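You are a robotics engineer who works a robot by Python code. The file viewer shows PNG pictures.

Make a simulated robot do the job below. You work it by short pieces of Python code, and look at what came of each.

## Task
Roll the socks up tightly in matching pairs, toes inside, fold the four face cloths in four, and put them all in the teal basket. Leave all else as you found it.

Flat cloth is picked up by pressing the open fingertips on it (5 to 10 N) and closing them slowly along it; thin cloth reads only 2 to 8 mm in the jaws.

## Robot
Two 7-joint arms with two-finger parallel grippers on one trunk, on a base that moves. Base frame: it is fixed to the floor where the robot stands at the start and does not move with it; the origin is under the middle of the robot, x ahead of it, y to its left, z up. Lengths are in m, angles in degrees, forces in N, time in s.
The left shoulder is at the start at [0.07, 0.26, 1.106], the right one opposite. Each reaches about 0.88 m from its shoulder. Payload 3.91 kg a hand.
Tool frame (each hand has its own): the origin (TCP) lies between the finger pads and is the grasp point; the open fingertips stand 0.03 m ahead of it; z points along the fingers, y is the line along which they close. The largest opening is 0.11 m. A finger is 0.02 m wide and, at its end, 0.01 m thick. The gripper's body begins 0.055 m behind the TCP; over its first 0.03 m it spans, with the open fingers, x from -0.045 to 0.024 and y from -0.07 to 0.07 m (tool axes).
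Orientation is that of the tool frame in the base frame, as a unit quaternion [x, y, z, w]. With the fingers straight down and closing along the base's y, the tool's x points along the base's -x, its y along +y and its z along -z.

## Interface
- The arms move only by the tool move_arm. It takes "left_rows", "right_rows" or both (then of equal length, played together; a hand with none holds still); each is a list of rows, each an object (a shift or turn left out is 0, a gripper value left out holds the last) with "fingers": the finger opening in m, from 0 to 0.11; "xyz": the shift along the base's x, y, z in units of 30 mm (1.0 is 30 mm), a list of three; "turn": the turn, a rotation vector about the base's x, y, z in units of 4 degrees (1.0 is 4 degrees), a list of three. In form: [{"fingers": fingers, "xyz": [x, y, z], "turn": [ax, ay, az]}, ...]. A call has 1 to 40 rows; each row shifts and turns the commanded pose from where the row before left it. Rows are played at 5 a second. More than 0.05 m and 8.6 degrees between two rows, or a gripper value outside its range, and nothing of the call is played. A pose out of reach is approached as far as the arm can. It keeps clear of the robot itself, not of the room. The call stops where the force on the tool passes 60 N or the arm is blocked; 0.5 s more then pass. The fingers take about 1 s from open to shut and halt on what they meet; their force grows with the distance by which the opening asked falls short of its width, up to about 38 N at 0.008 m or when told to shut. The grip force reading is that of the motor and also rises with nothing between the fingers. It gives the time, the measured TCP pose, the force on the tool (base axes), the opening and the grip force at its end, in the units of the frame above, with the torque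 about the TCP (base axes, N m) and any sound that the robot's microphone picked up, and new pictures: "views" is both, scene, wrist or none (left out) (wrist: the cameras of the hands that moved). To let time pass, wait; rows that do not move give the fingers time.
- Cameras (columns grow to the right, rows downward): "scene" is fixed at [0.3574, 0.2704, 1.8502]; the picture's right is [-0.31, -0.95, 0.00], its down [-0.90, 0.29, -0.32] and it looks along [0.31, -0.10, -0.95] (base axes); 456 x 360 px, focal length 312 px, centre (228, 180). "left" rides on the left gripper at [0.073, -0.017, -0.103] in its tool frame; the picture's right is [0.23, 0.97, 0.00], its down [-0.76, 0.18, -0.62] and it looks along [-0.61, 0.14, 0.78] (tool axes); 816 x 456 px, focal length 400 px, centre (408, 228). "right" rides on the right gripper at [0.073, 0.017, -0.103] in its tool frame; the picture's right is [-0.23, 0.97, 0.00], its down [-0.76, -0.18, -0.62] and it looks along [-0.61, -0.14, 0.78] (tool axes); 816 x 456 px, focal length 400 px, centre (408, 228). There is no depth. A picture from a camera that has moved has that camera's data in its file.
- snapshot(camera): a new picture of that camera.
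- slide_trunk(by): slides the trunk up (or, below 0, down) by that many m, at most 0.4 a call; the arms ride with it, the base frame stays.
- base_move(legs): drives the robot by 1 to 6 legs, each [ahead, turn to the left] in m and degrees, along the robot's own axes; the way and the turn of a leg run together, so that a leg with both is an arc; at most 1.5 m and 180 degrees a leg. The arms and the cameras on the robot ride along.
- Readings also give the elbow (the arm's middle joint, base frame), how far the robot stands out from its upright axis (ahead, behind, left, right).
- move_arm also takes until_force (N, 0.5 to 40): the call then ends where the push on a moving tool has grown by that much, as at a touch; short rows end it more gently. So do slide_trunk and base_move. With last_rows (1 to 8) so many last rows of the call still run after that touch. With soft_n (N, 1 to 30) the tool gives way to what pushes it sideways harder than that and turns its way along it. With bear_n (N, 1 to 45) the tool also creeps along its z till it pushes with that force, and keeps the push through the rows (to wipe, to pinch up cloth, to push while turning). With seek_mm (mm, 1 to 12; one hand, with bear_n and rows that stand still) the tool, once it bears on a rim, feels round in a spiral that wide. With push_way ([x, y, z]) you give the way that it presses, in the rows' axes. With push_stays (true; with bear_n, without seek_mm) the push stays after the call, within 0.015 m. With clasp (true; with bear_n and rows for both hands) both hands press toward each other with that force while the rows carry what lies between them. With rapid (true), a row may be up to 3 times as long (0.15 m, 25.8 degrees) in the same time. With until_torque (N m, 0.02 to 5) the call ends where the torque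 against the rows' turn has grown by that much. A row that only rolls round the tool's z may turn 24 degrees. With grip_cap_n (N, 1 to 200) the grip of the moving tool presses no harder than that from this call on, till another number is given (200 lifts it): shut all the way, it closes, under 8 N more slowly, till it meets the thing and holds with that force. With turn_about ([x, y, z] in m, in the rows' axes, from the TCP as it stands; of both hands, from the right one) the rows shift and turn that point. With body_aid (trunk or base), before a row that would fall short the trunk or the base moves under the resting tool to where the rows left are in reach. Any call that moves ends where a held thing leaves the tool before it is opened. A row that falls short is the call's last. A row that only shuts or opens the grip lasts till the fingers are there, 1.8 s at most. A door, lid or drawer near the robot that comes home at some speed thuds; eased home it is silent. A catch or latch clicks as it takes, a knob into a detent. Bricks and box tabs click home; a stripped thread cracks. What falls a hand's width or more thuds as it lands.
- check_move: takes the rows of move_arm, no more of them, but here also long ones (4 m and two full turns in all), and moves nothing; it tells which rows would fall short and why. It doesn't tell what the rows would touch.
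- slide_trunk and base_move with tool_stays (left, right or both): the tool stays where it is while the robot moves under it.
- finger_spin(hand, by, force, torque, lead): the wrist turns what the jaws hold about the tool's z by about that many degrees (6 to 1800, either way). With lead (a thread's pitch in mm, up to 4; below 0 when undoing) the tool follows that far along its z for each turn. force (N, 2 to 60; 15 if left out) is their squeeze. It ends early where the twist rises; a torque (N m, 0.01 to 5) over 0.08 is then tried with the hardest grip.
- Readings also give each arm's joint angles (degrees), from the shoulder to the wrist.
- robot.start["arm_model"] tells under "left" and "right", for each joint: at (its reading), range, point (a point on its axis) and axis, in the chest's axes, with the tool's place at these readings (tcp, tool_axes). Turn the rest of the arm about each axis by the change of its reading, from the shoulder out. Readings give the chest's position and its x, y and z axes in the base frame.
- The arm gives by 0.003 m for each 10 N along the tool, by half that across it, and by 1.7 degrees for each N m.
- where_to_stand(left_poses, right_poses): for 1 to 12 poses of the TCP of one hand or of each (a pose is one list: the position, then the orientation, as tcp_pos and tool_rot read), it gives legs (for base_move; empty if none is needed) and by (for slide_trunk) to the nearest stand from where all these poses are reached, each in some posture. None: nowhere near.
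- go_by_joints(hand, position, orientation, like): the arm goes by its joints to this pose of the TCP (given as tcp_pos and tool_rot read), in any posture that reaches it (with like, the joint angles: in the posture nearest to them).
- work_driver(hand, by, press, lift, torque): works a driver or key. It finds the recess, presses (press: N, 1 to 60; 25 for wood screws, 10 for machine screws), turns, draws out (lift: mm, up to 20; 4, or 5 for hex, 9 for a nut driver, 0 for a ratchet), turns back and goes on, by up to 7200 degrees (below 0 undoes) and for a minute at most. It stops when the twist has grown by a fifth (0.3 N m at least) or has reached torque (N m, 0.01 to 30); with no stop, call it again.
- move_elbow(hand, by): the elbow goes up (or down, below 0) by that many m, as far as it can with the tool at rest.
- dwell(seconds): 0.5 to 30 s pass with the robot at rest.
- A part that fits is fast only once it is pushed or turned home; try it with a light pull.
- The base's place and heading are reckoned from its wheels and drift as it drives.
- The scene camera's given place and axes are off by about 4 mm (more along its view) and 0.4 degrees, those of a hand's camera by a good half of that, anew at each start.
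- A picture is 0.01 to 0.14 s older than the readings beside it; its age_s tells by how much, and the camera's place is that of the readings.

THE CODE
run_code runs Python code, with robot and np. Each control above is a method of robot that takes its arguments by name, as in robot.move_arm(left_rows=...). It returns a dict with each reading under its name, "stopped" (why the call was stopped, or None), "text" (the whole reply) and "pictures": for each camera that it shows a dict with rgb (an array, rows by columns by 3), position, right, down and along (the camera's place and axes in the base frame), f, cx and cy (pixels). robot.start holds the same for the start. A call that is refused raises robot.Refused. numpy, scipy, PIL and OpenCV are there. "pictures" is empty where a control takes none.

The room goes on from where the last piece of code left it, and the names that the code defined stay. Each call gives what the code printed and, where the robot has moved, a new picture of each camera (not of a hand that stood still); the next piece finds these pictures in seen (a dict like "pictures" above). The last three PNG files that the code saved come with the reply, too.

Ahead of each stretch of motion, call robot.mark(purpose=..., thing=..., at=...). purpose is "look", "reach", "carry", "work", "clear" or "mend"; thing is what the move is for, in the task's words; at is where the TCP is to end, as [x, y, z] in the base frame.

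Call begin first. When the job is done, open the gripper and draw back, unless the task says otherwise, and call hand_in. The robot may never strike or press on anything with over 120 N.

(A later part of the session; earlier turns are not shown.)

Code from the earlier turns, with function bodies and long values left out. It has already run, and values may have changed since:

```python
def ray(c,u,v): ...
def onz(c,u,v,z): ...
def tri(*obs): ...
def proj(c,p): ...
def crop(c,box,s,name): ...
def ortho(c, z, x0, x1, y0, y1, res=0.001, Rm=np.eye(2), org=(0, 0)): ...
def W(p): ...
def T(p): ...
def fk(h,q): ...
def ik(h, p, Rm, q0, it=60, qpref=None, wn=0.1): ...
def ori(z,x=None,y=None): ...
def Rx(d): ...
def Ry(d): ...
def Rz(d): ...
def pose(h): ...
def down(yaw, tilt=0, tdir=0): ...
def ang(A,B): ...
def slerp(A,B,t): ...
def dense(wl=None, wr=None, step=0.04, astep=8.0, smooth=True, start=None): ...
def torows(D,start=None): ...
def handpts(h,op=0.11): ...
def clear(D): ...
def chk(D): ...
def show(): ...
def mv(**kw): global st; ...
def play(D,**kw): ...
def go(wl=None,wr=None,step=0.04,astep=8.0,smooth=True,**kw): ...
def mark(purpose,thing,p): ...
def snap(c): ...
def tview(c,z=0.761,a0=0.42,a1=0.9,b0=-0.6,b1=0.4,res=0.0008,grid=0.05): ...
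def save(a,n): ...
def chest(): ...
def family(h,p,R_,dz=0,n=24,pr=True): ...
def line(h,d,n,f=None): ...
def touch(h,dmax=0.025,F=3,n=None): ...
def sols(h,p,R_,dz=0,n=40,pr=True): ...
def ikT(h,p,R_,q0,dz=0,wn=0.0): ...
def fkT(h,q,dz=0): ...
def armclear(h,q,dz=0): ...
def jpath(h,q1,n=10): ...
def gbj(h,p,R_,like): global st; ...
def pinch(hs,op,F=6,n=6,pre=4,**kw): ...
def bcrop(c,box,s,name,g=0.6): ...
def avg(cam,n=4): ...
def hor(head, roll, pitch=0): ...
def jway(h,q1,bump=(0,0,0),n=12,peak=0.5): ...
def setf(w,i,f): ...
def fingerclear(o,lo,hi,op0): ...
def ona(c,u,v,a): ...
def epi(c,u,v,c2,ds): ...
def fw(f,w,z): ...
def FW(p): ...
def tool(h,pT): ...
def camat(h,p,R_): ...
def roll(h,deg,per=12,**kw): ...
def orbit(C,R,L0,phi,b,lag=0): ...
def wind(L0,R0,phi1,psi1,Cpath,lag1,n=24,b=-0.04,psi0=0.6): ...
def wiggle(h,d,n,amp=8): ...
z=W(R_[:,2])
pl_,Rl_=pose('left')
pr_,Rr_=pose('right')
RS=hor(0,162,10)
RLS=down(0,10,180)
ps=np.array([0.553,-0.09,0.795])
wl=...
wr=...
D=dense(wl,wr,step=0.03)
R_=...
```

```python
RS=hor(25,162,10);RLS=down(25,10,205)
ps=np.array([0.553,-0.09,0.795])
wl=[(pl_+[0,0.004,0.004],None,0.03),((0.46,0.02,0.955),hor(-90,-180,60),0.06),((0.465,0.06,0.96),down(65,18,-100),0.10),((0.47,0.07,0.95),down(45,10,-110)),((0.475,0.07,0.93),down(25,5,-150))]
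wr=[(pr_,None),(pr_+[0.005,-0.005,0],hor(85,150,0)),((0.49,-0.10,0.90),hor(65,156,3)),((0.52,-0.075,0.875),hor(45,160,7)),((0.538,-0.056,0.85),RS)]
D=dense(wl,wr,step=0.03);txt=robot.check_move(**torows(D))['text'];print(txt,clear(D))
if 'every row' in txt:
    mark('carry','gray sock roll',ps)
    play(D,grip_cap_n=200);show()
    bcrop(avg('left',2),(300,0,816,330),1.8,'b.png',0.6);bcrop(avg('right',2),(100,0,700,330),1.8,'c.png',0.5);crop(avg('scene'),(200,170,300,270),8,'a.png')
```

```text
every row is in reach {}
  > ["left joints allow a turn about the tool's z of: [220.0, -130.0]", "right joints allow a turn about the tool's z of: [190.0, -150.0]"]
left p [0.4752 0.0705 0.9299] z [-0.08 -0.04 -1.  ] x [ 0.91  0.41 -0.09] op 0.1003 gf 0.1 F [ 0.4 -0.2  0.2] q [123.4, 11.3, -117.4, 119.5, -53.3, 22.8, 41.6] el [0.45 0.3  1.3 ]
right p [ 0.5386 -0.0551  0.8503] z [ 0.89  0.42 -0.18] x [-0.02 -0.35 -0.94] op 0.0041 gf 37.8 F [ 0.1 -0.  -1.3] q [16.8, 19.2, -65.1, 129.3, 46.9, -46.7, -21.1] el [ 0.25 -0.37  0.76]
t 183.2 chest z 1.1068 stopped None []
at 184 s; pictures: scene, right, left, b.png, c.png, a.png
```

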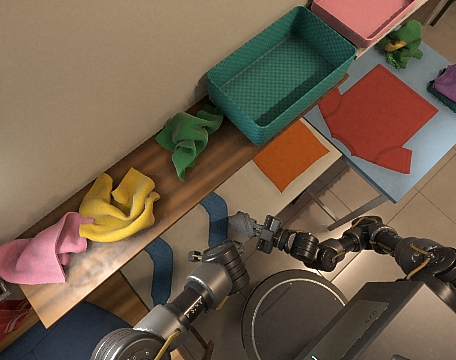

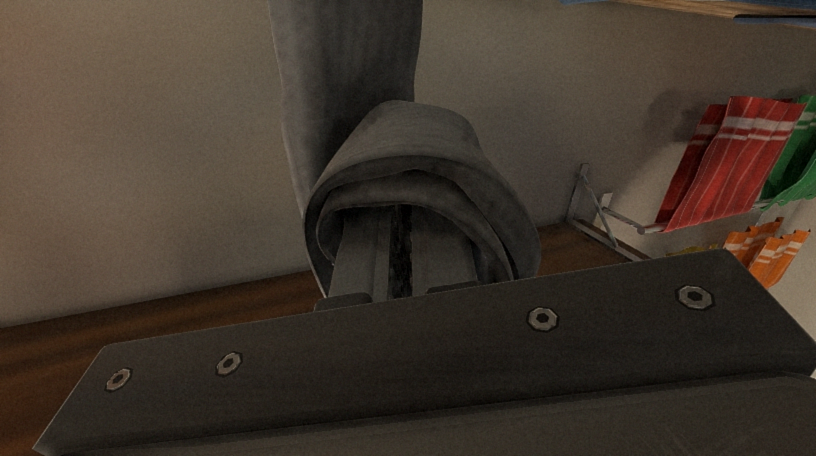

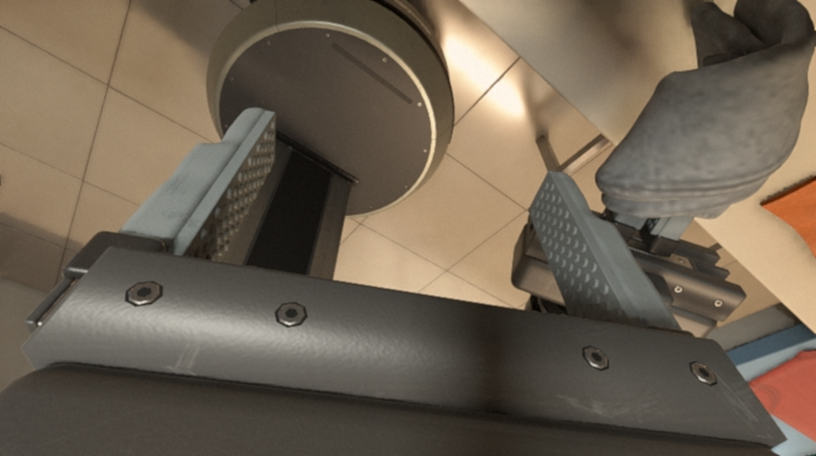

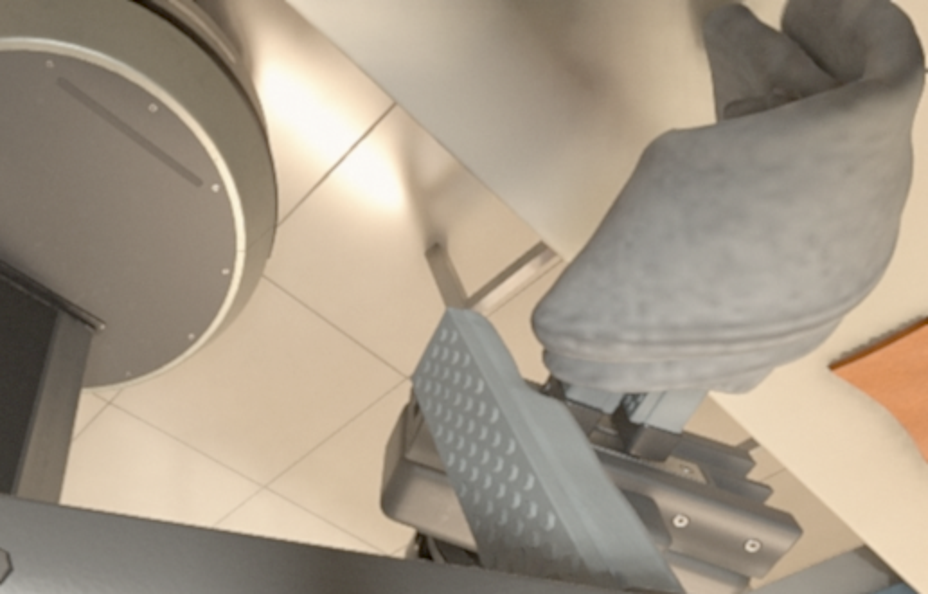

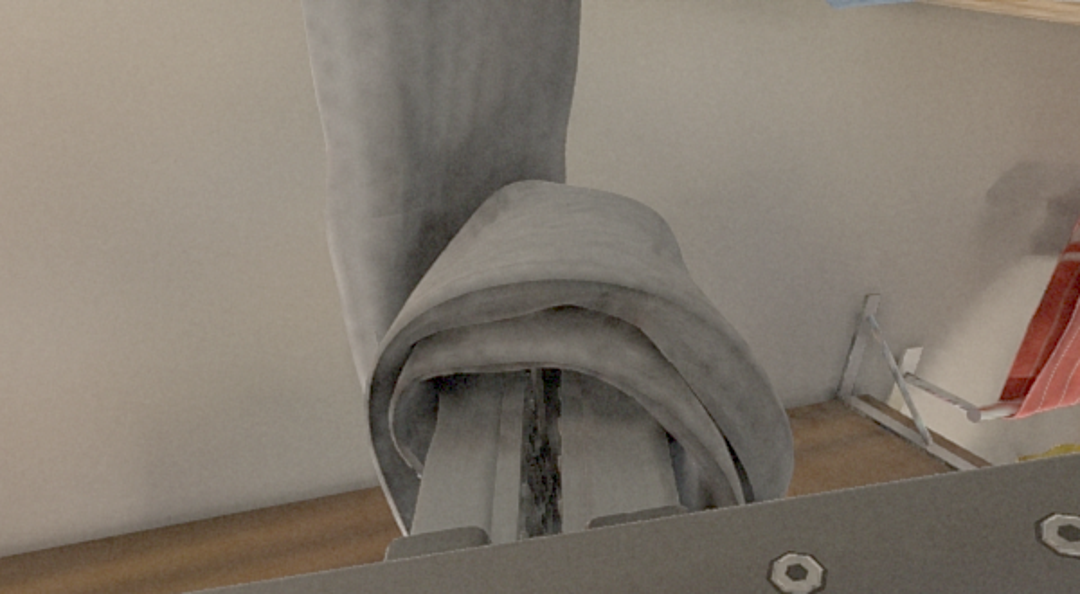

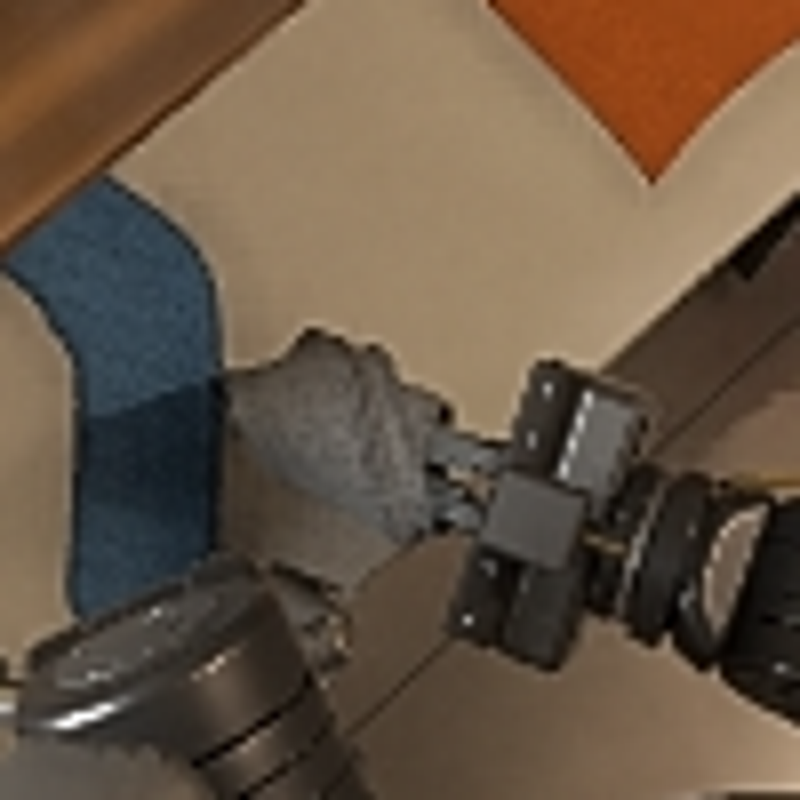

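```python
wr=[((0.542,-0.065,0.822),RS),((0.552,-0.088,0.806),RS),((0.561,-0.11,0.797),RS)]
go(wr=wr,step=0.012)
r=touch('right',0.012,1.5);show()
bcrop(avg('right',2),(100,0,700,330),1.8,'c.png',0.5);crop(avg('scene'),(200,160,300,260),8,'a.png');bcrop(avg('left',2),(400,0,816,330),2,'b.png',0.6)
```

```text
> ["right joints allow a turn about the tool's z of: [180.0, -170.0]"]
  > ["right joints allow a turn about the tool's z of: [180.0, -170.0]", "stopped in row 6 (right hand): the force on the tool changed by as much as was asked; the commanded pose now lies on the row's line, as far along as the tool got"]
left p [0.4749 0.0703 0.9299] z [-0.08 -0.04 -1.  ] x [ 0.91  0.42 -0.08] op 0.1003 gf 0.0 F [-0.4  0.2 -0.1] q [123.4, 11.3, -117.3, 119.5, -53.2, 22.7, 41.8] el [0.45 0.3  1.3 ]
right p [ 0.561  -0.1104  0.7872] z [ 0.89  0.41 -0.17] x [-0.02 -0.35 -0.94] op 0.0041 gf 37.6 F [ 0.5  0.1 -0.4] q [17.8, 31.9, -66.8, 120.6, 37.7, -34.4, -0.1] el [ 0.24 -0.45  0.79]
t 187.8 chest z 1.1067 stopped stopped in row 6 (right hand): the force on the tool changed by as much as was asked; the commanded pose now lies on the row's line, as far along as the tool got []
at 188 s; pictures: scene, right, c.png, a.png, b.png
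```

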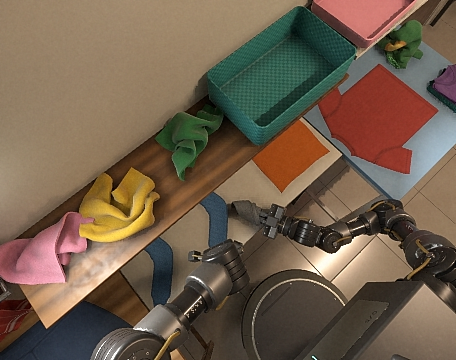

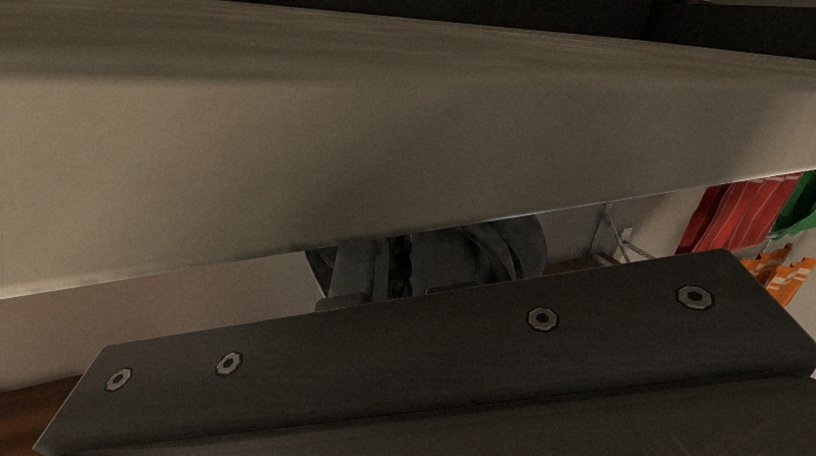

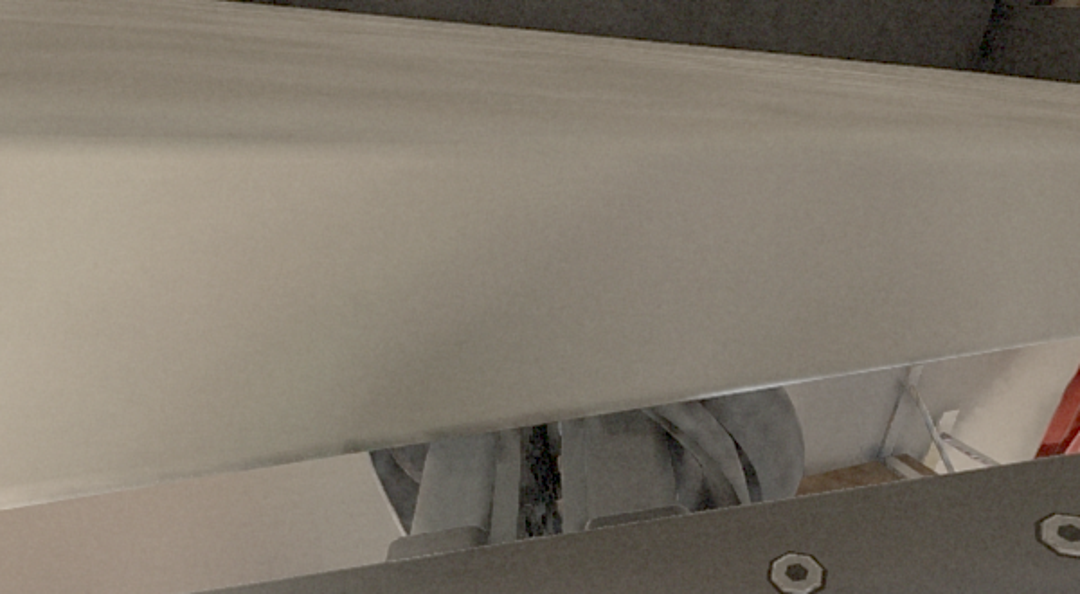

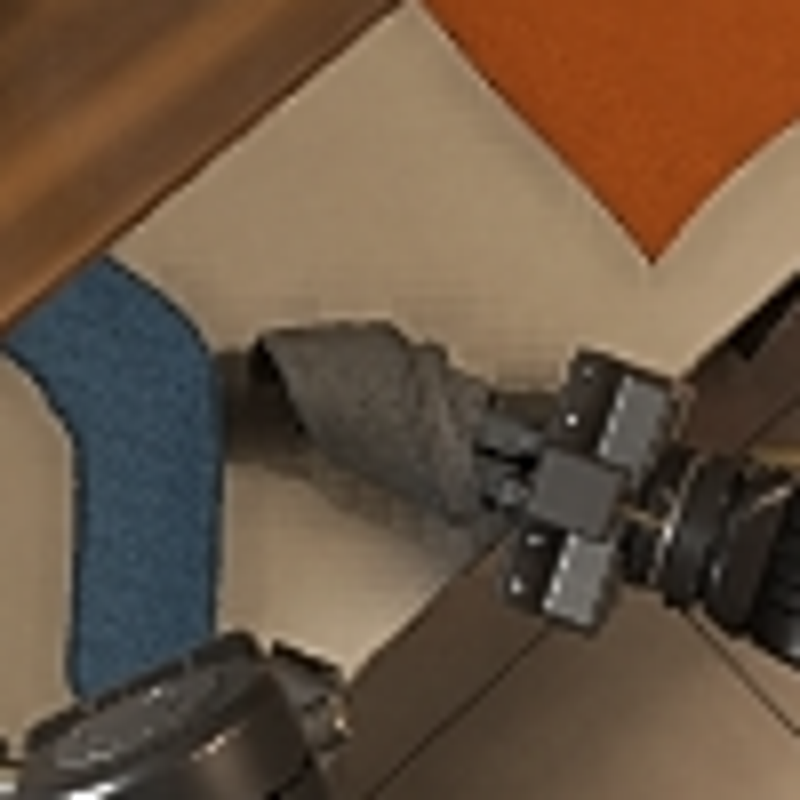

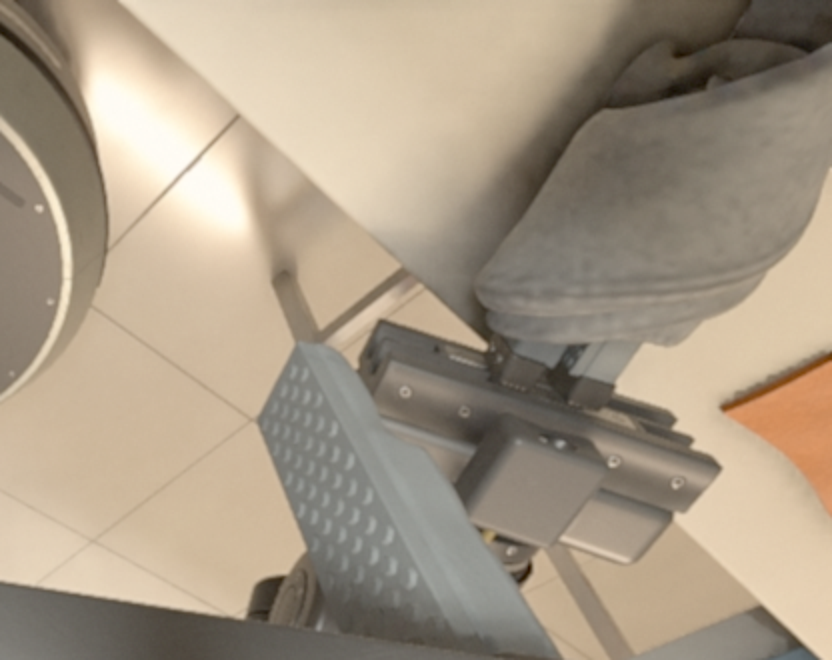

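```python
pr_,Rr_=pose('right');zr=Rr_[:,2]
RLS=ori(hor(25,170,10)[:,0],x=zr)
ps=pr_-0.041*zr-0.011*RLS[:,2];print(ps,RLS.round(2))
wl=[((0.50,-0.04,0.90),slerp(pose('left')[1],RLS,0.7),0.09),(ps-0.065*RLS[:,2]+0.004*zr,RLS),(ps-0.035*RLS[:,2]+0.002*zr,RLS)]
D=dense(wl,None,step=0.03);txt=robot.check_move(**torows(D))['text'];print(txt,clear(D))
if 'every row' in txt:
    mark('reach','gray sock roll',ps)
    play(D);show()
    bcrop(avg('left',2),(100,0,716,330),1.8,'b.png',0.6)
```

```text
[ 0.5252 -0.1248  0.805 ] [[ 0.89  0.44 -0.08]
 [ 0.41 -0.88 -0.23]
 [-0.17  0.17 -0.97]]
every row is in reach {('left', 'shelf'): (0.029, 6), 'hands': (0.047, 7)}
  > ["left joints allow a turn about the tool's z of: [150.0, -150.0]"]
left p [ 0.5298 -0.116   0.8389] z [-0.08 -0.23 -0.97] x [ 0.89  0.41 -0.17] op 0.0904 gf 0.1 F [-0.2 -0.6  0.2] q [106.6, -9.8, -118.5, 87.0, -44.6, 20.4, 38.1] el [0.49 0.16 1.2 ]
right p [ 0.5608 -0.1104  0.7873] z [ 0.89  0.41 -0.17] x [-0.02 -0.36 -0.93] op 0.0041 gf 38.6 F [ 0.8  0.3 -0.3] q [17.8, 31.8, -66.8, 120.6, 37.7, -34.4, -0.2] el [ 0.24 -0.45  0.79]
t 190.0 chest z 1.1063 stopped None []
at 190 s; pictures: scene, left, b.png
```

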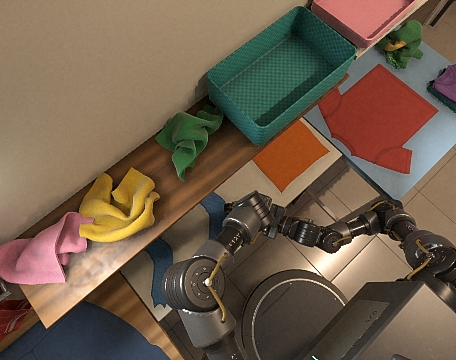

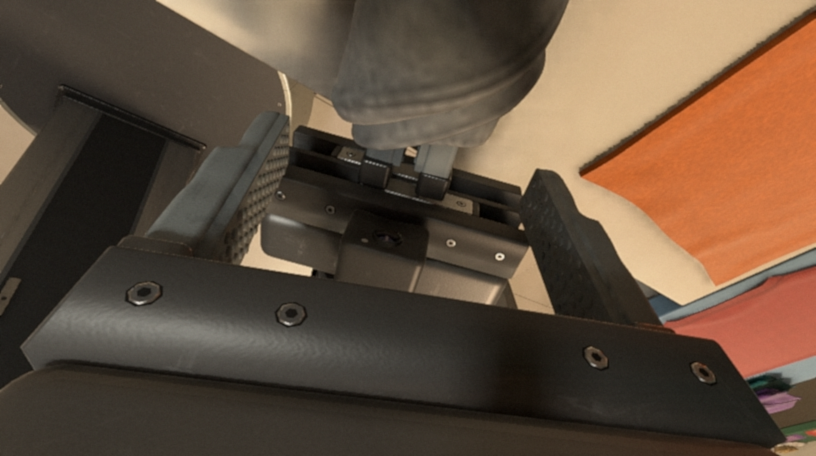

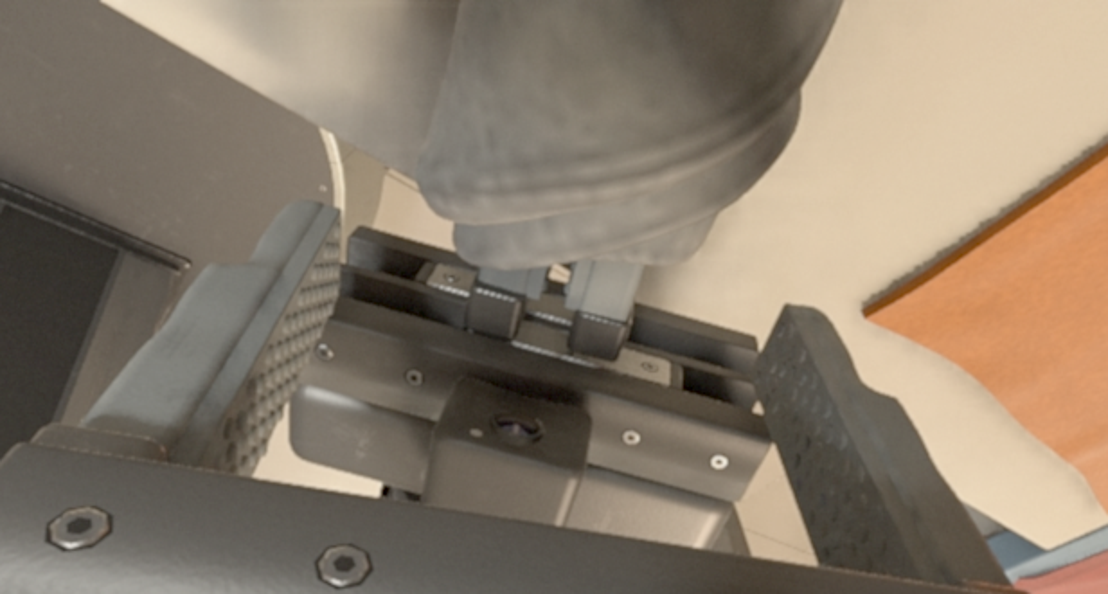

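```python
pl_,_=pose('left')
r=mv(left_rows=line('left',ps-pl_,5,0.08),until_force=4);show()
if not r['stopped']:
    mv(left_rows=[{'fingers':0.06},{'fingers':0.05},{'fingers':0.048},{}],right_rows=[{},{'fingers':0.009},{},{}]);show()
    bcrop(avg('left',2),(100,0,716,330),1.8,'a.png',0.6)
    mark('clear','gray sock roll',pr_-0.09*zr)
    mv(right_rows=line('right',-0.03*zr,5));show()
    bcrop(avg('left',2),(100,0,716,330),1.8,'b.png',0.6)
```

```text
> ["left joints allow a turn about the tool's z of: [130.0, -150.0]"]
left p [ 0.5253 -0.1244  0.8044] z [-0.08 -0.23 -0.97] x [ 0.89  0.41 -0.18] op 0.0802 gf 0.0 F [-0.2 -0.8  0.1] q [102.6, -11.8, -120.1, 84.8, -43.8, 17.7, 37.3] el [0.49 0.14 1.17]
right p [ 0.561  -0.1104  0.787 ] z [ 0.89  0.41 -0.17] x [-0.02 -0.36 -0.93] op 0.0041 gf 38.0 F [ 0.6  0.1 -0.2] q [17.8, 31.8, -66.8, 120.6, 37.7, -34.4, -0.2] el [ 0.24 -0.45  0.79]
t 191.8 chest z 1.1063 stopped None []
  > ["left joints allow a turn about the tool's z of: [130.0, -150.0]", "right joints allow a turn about the tool's z of: [180.0, -170.0]"]
left p [ 0.5256 -0.1248  0.805 ] z [-0.08 -0.23 -0.97] x [ 0.89  0.41 -0.18] op 0.0476 gf 0.8 F [-0.7  0.6 -0.1] q [102.6, -11.8, -120.1, 84.7, -43.9, 17.8, 37.3] el [0.49 0.14 1.17]
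right p [ 0.5611 -0.1105  0.7869] z [ 0.9   0.41 -0.17] x [-0.02 -0.36 -0.93] op 0.0085 gf 0.1 F [ 1.  -1.4 -0.7] q [17.5, 31.5, -66.6, 120.6, 38.3, -34.6, -0.8] el [ 0.24 -0.45  0.79]
t 193.7 chest z 1.1063 stopped None []
  > ["right joints allow a turn about the tool's z of: [180.0, -170.0]"]
left p [ 0.525  -0.1249  0.8049] z [-0.08 -0.23 -0.97] x [ 0.89  0.41 -0.18] op 0.0476 gf 1.2 F [-3.   0.1 -0.2] q [102.6, -11.8, -120.1, 84.7, -43.9, 17.8, 37.4] el [0.49 0.14 1.17]
right p [ 0.5347 -0.1223  0.7918] z [ 0.9   0.41 -0.17] x [-0.02 -0.35 -0.94] op 0.0082 gf 0.1 F [ 3.1 -0.6 -0.7] q [13.8, 33.4, -66.5, 125.4, 41.0, -34.3, -4.8] el [ 0.22 -0.46  0.79]
t 195.1 chest z 1.1063 stopped None []
at 195 s; pictures: scene, right, left, a.png, b.png
```

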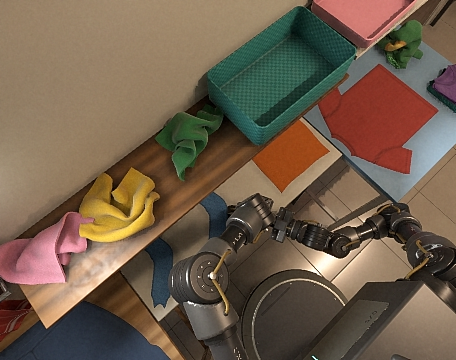

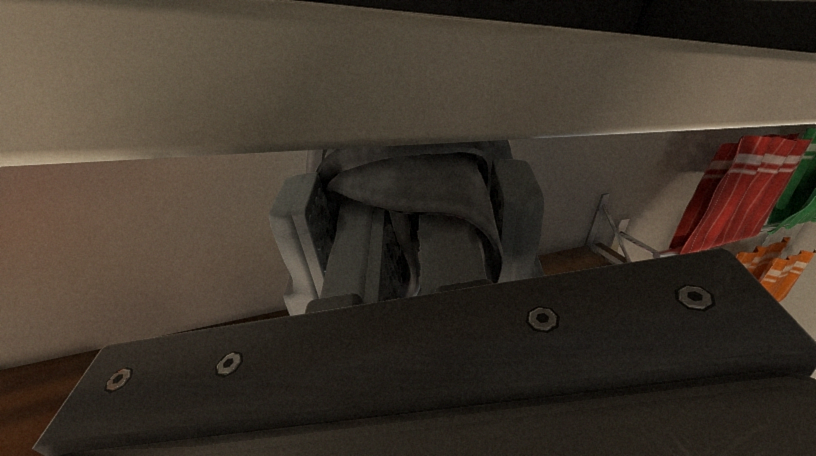

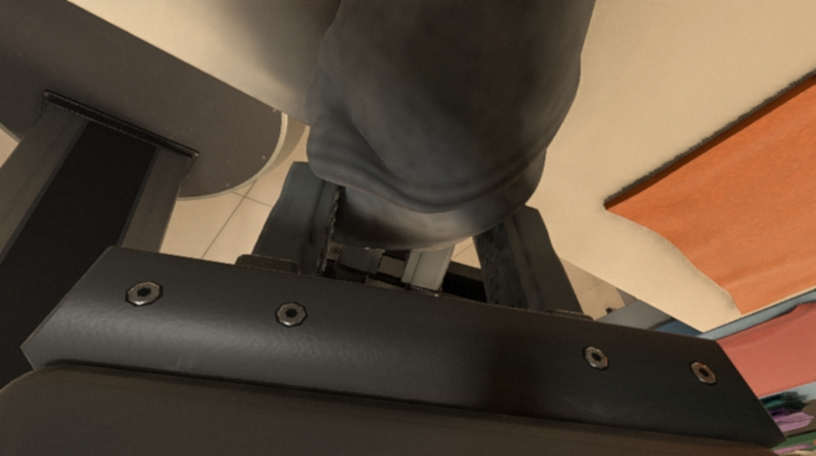

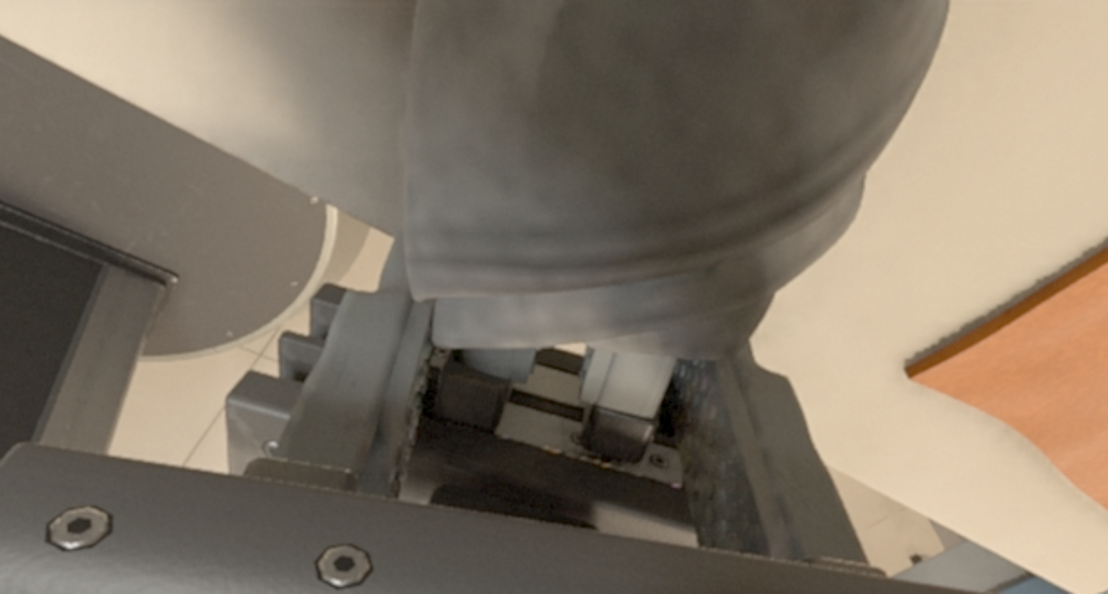

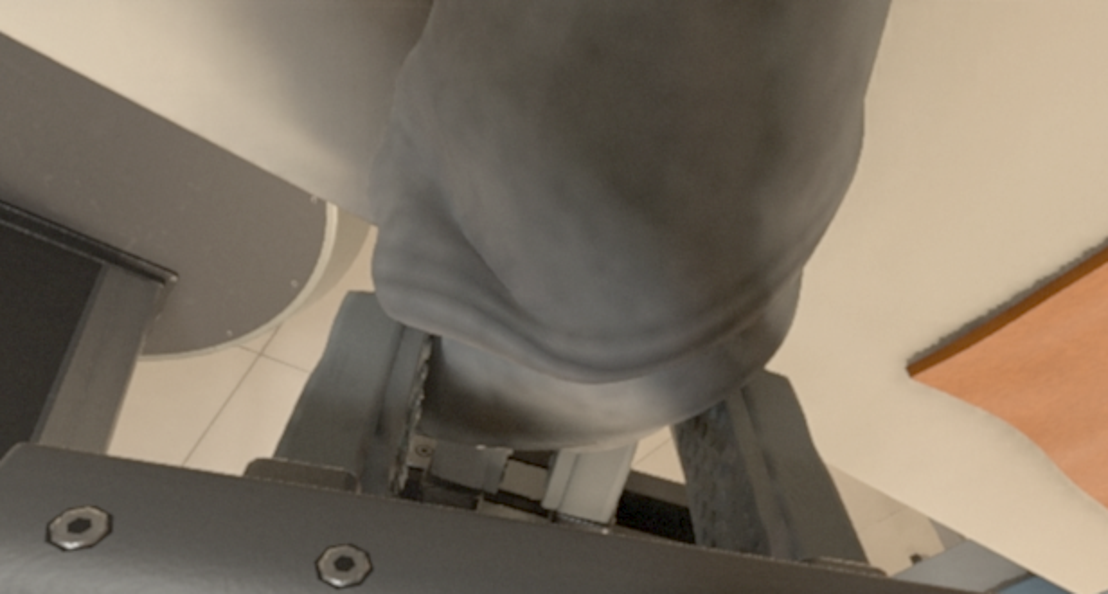

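```python
mv(left_rows=[{'fingers':0.03},{},{}],grip_cap_n=4);show()
mv(right_rows=[{'fingers':0.011}]+wiggle('right',-0.022*zr,6,5));show()
bcrop(avg('left',2),(100,0,716,330),1.8,'b.png',0.6);bcrop(avg('right',2),(200,50,620,330),2.5,'c.png',0.5)
```

```text
> ["left joints allow a turn about the tool's z of: [130.0, -150.0]"]
left p [ 0.5248 -0.1246  0.8043] z [-0.09 -0.23 -0.97] x [ 0.89  0.42 -0.18] op 0.0442 gf 3.6 F [-3.   1.3  0.4] q [102.5, -11.8, -120.1, 84.7, -43.9, 17.8, 37.5] el [0.49 0.14 1.17]
right p [ 0.5348 -0.123   0.7916] z [ 0.9   0.41 -0.17] x [-0.02 -0.35 -0.94] op 0.0078 gf 0.0 F [ 3.  -1.7 -1.3] q [13.8, 33.5, -66.5, 125.4, 41.0, -34.2, -4.8] el [ 0.22 -0.46  0.79]
t 196.7 chest z 1.1063 stopped None []
  > ["right joints allow a turn about the tool's z of: [180.0, -160.0]"]
left p [ 0.5229 -0.1254  0.8049] z [-0.08 -0.23 -0.97] x [ 0.89  0.41 -0.18] op 0.0442 gf 5.0 F [-6.8 -0.6  0.7] q [102.6, -11.7, -119.9, 85.3, -43.8, 17.3, 37.5] el [0.49 0.15 1.17]
right p [ 0.5168 -0.1311  0.7959] z [ 0.9   0.41 -0.17] x [-0.02 -0.35 -0.94] op 0.0092 gf 0.0 F [ 6.7  0.4 -1.6] q [11.0, 35.0, -65.9, 128.7, 41.9, -33.4, -6.7] el [ 0.2  -0.47  0.79]
t 199.1 chest z 1.1063 stopped None []
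at 199 s; pictures: scene, right, left, b.png, c.png
```

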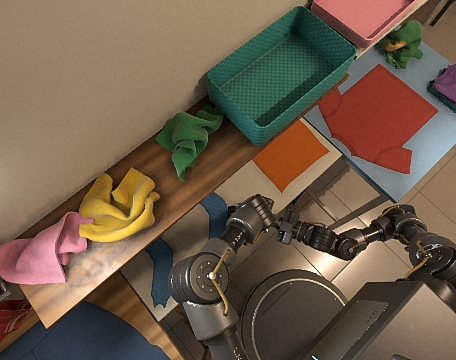

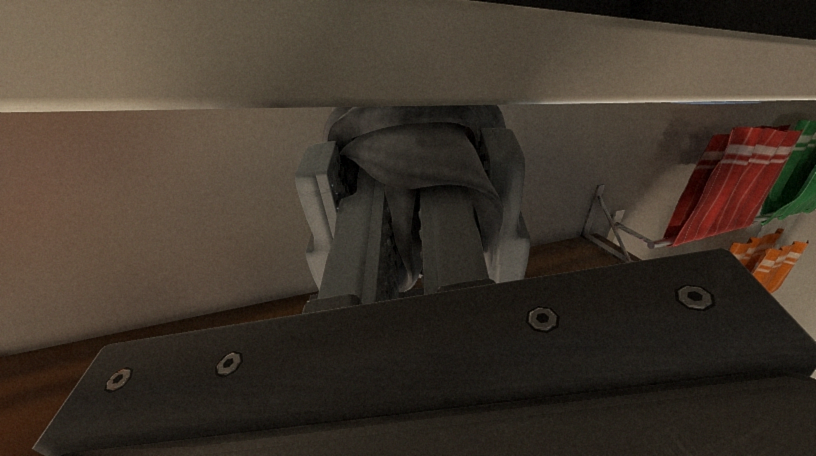

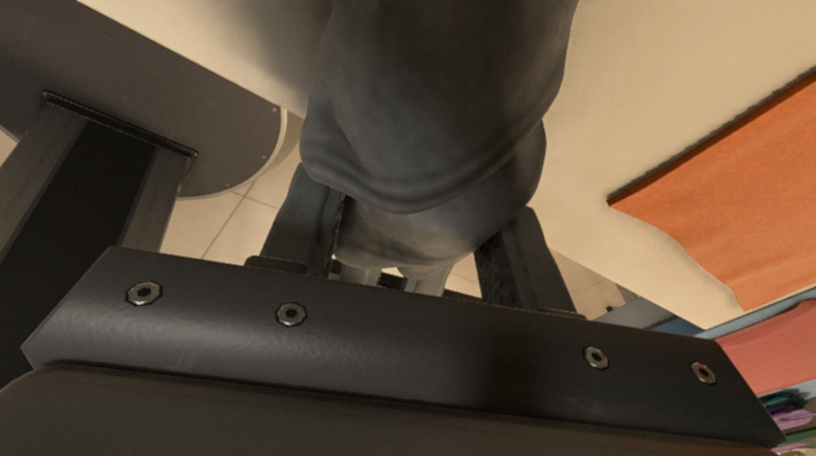

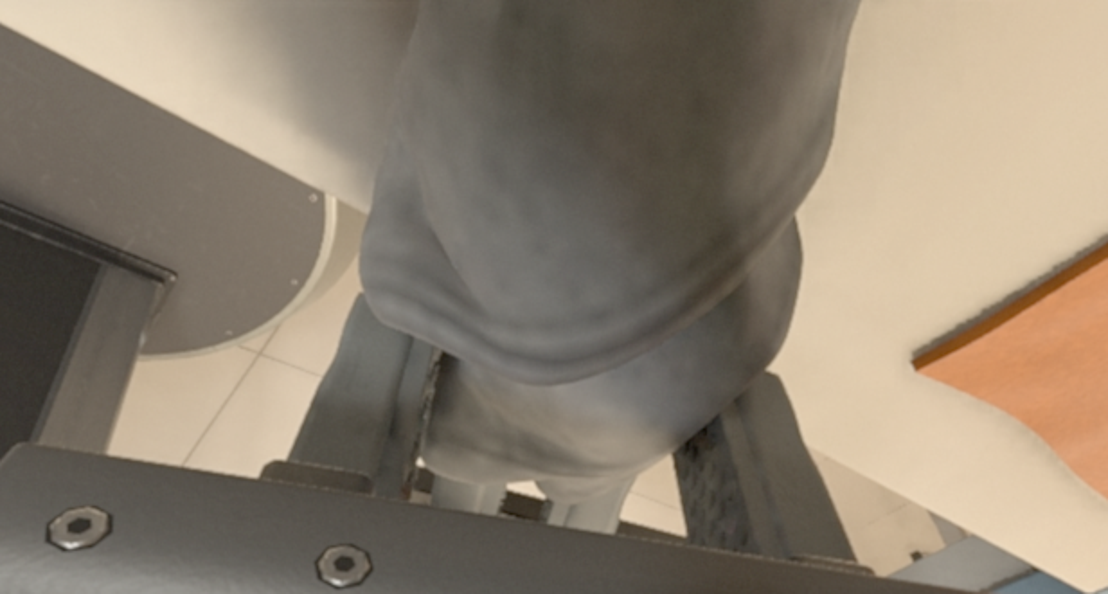

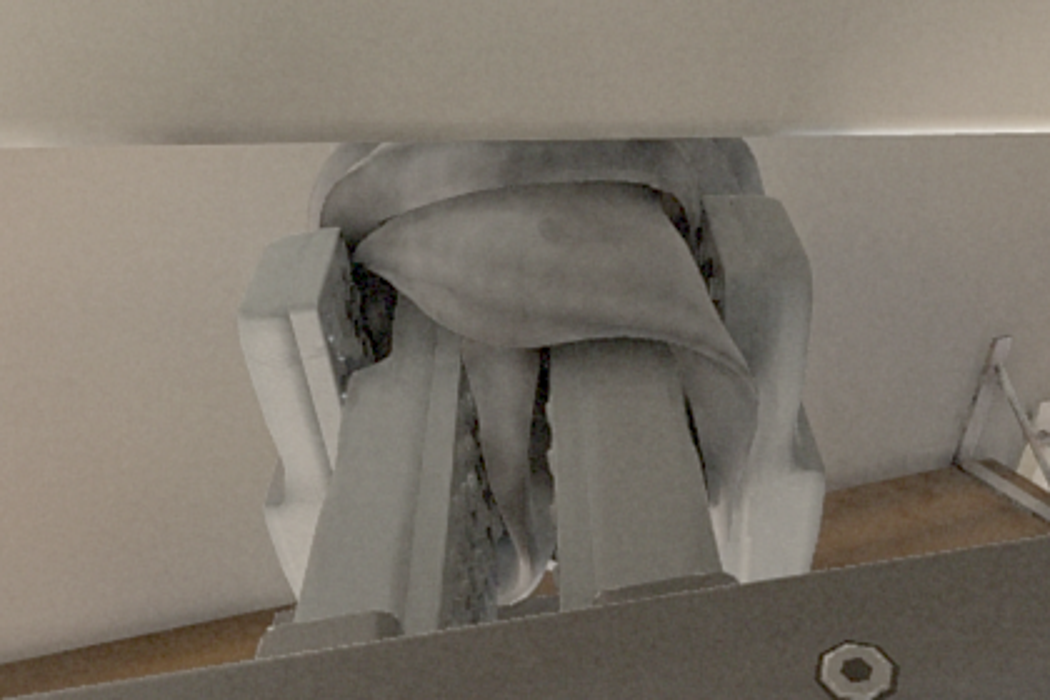

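```python
p,R_=pose('right');z=W(R_[:,2])
rows=[{'turn':[float(x) for x in z*7/4],'xyz':[float(x) for x in W(-0.003*zr)/0.03]} for _ in range(4)]+line('right',-0.014*zr,3)
mv(right_rows=rows);show()
bcrop(avg('left',2),(100,0,716,330),1.8,'b.png',0.6);bcrop(avg('right',2),(200,20,620,330),2.5,'c.png',0.5)
```

```text
> ["right joints allow a turn about the tool's z of: [150.0, -190.0]"]
left p [ 0.525  -0.1244  0.8044] z [-0.09 -0.23 -0.97] x [ 0.89  0.41 -0.18] op 0.0374 gf 7.3 F [-2.4  1.2 -0.1] q [102.6, -11.9, -120.0, 84.6, -44.2, 18.0, 37.2] el [0.49 0.14 1.17]
right p [ 0.4916 -0.1431  0.7995] z [ 0.9   0.41 -0.17] x [-0.22  0.09 -0.97] op 0.0092 gf 0.0 F [ 2.  -1.9 -1.1] q [6.7, 36.7, -65.6, 132.8, 44.1, -31.9, 17.2] el [ 0.18 -0.48  0.79]
t 201.6 chest z 1.1059 stopped None []
at 202 s; pictures: scene, right, left, b.png, c.png
```

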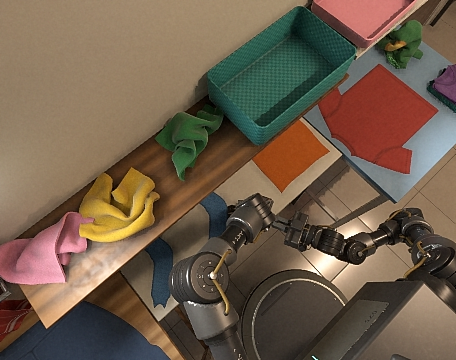

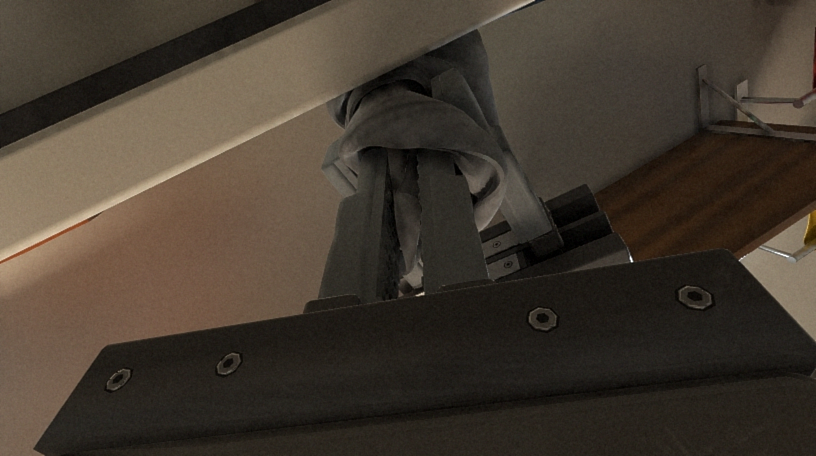

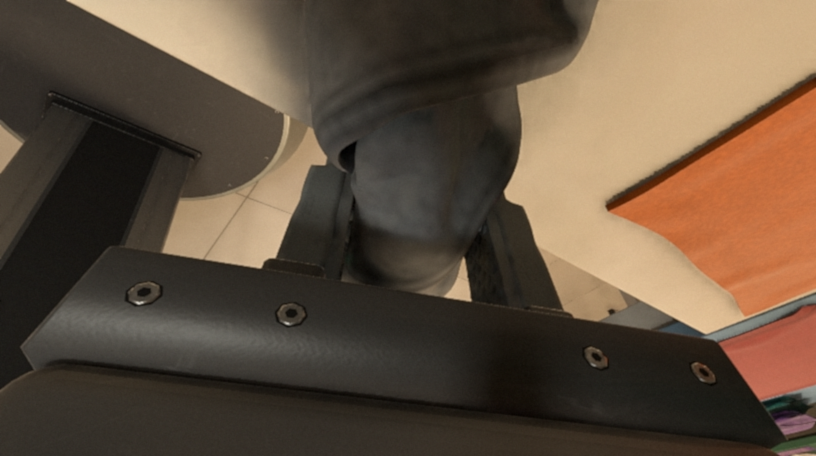

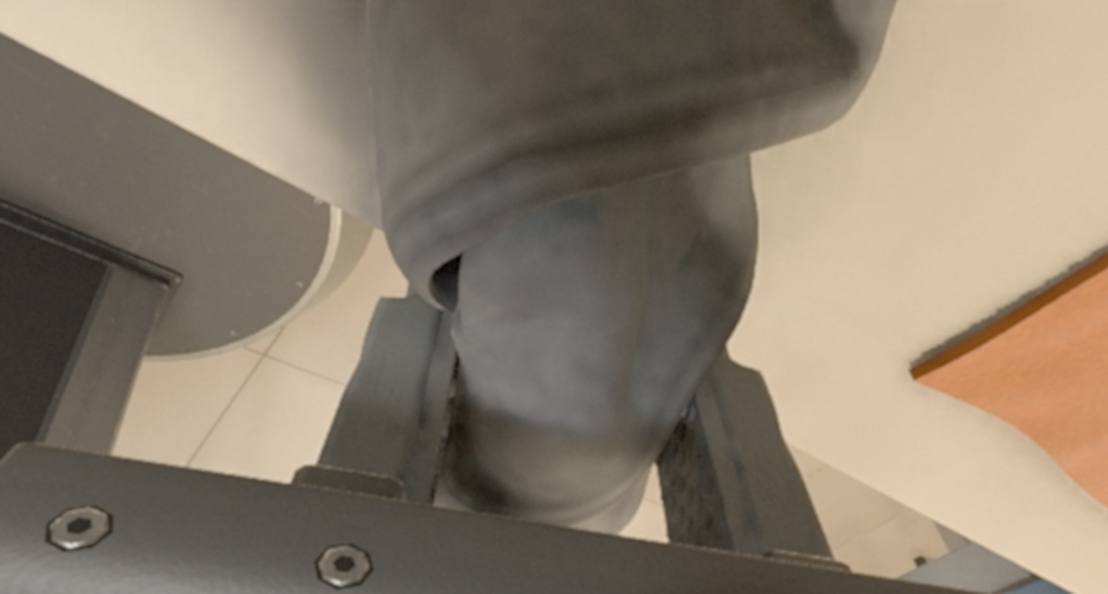

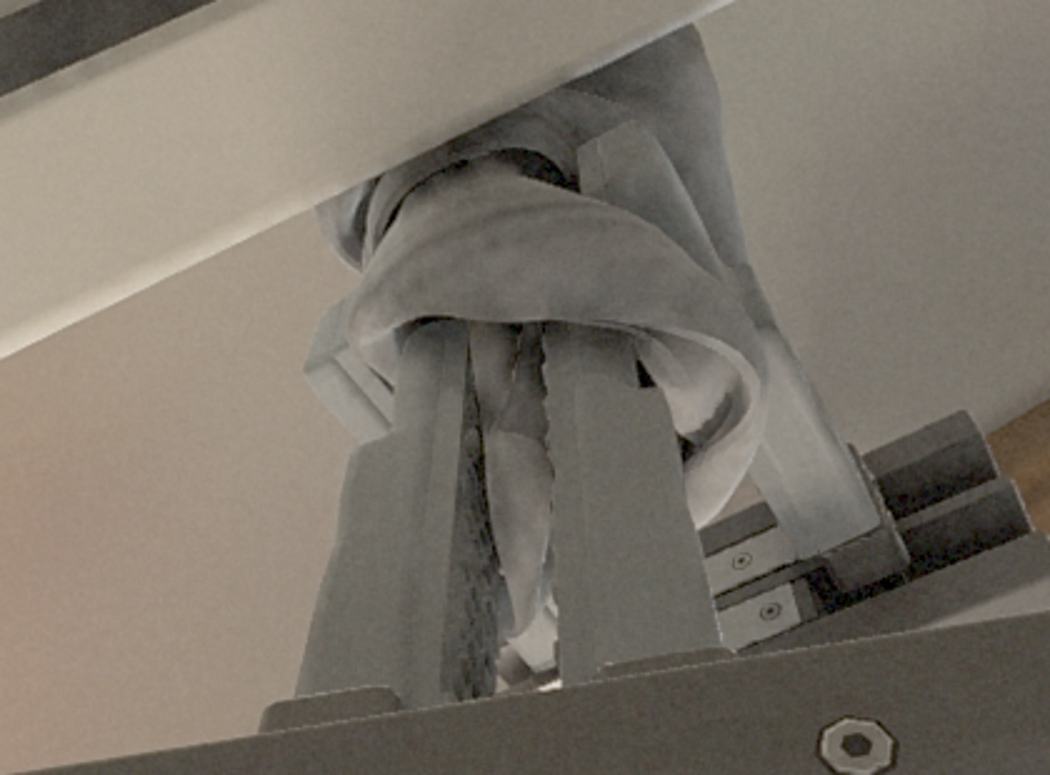

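```python
mv(right_rows=line('right',-0.008*zr,2)+[{},{}]+line('right',-0.04*zr,5),left_rows=[{'fingers':0.015}]+[{} for _ in range(8)],grip_cap_n=6);show()
bcrop(avg('left',2),(100,0,716,330),1.8,'b.png',0.6);bcrop(avg('right',2),(200,0,620,300),2.5,'c.png',0.5)
```

```text
> ["left joints allow a turn about the tool's z of: [130.0, -150.0]", "right joints allow a turn about the tool's z of: [160.0, -180.0]", 'stopped in row 9 (left hand): the held thing left the tool; the commanded pose is now the measured one']
left p [ 0.5251 -0.1251  0.8047] z [-0.08 -0.23 -0.97] x [ 0.89  0.41 -0.17] op 0.015 gf 0.6 F [-0.5 -1.   0.4] q [102.5, -11.8, -119.9, 84.8, -44.0, 17.5, 37.0] el [0.49 0.14 1.17]
right p [ 0.4483 -0.1622  0.8087] z [ 0.9   0.41 -0.17] x [-0.22  0.08 -0.97] op 0.0105 gf 0.2 F [ 0.9 -0.  -1.1] q [0.1, 40.3, -66.5, 139.5, 48.0, -28.6, 11.4] el [ 0.14 -0.5   0.8 ]
t 204.3 chest z 1.1064 stopped stopped in row 9 (left hand): the held thing left the tool; the commanded pose is now the measured one []
at 204 s; pictures: scene, right, left, b.png, c.png
```

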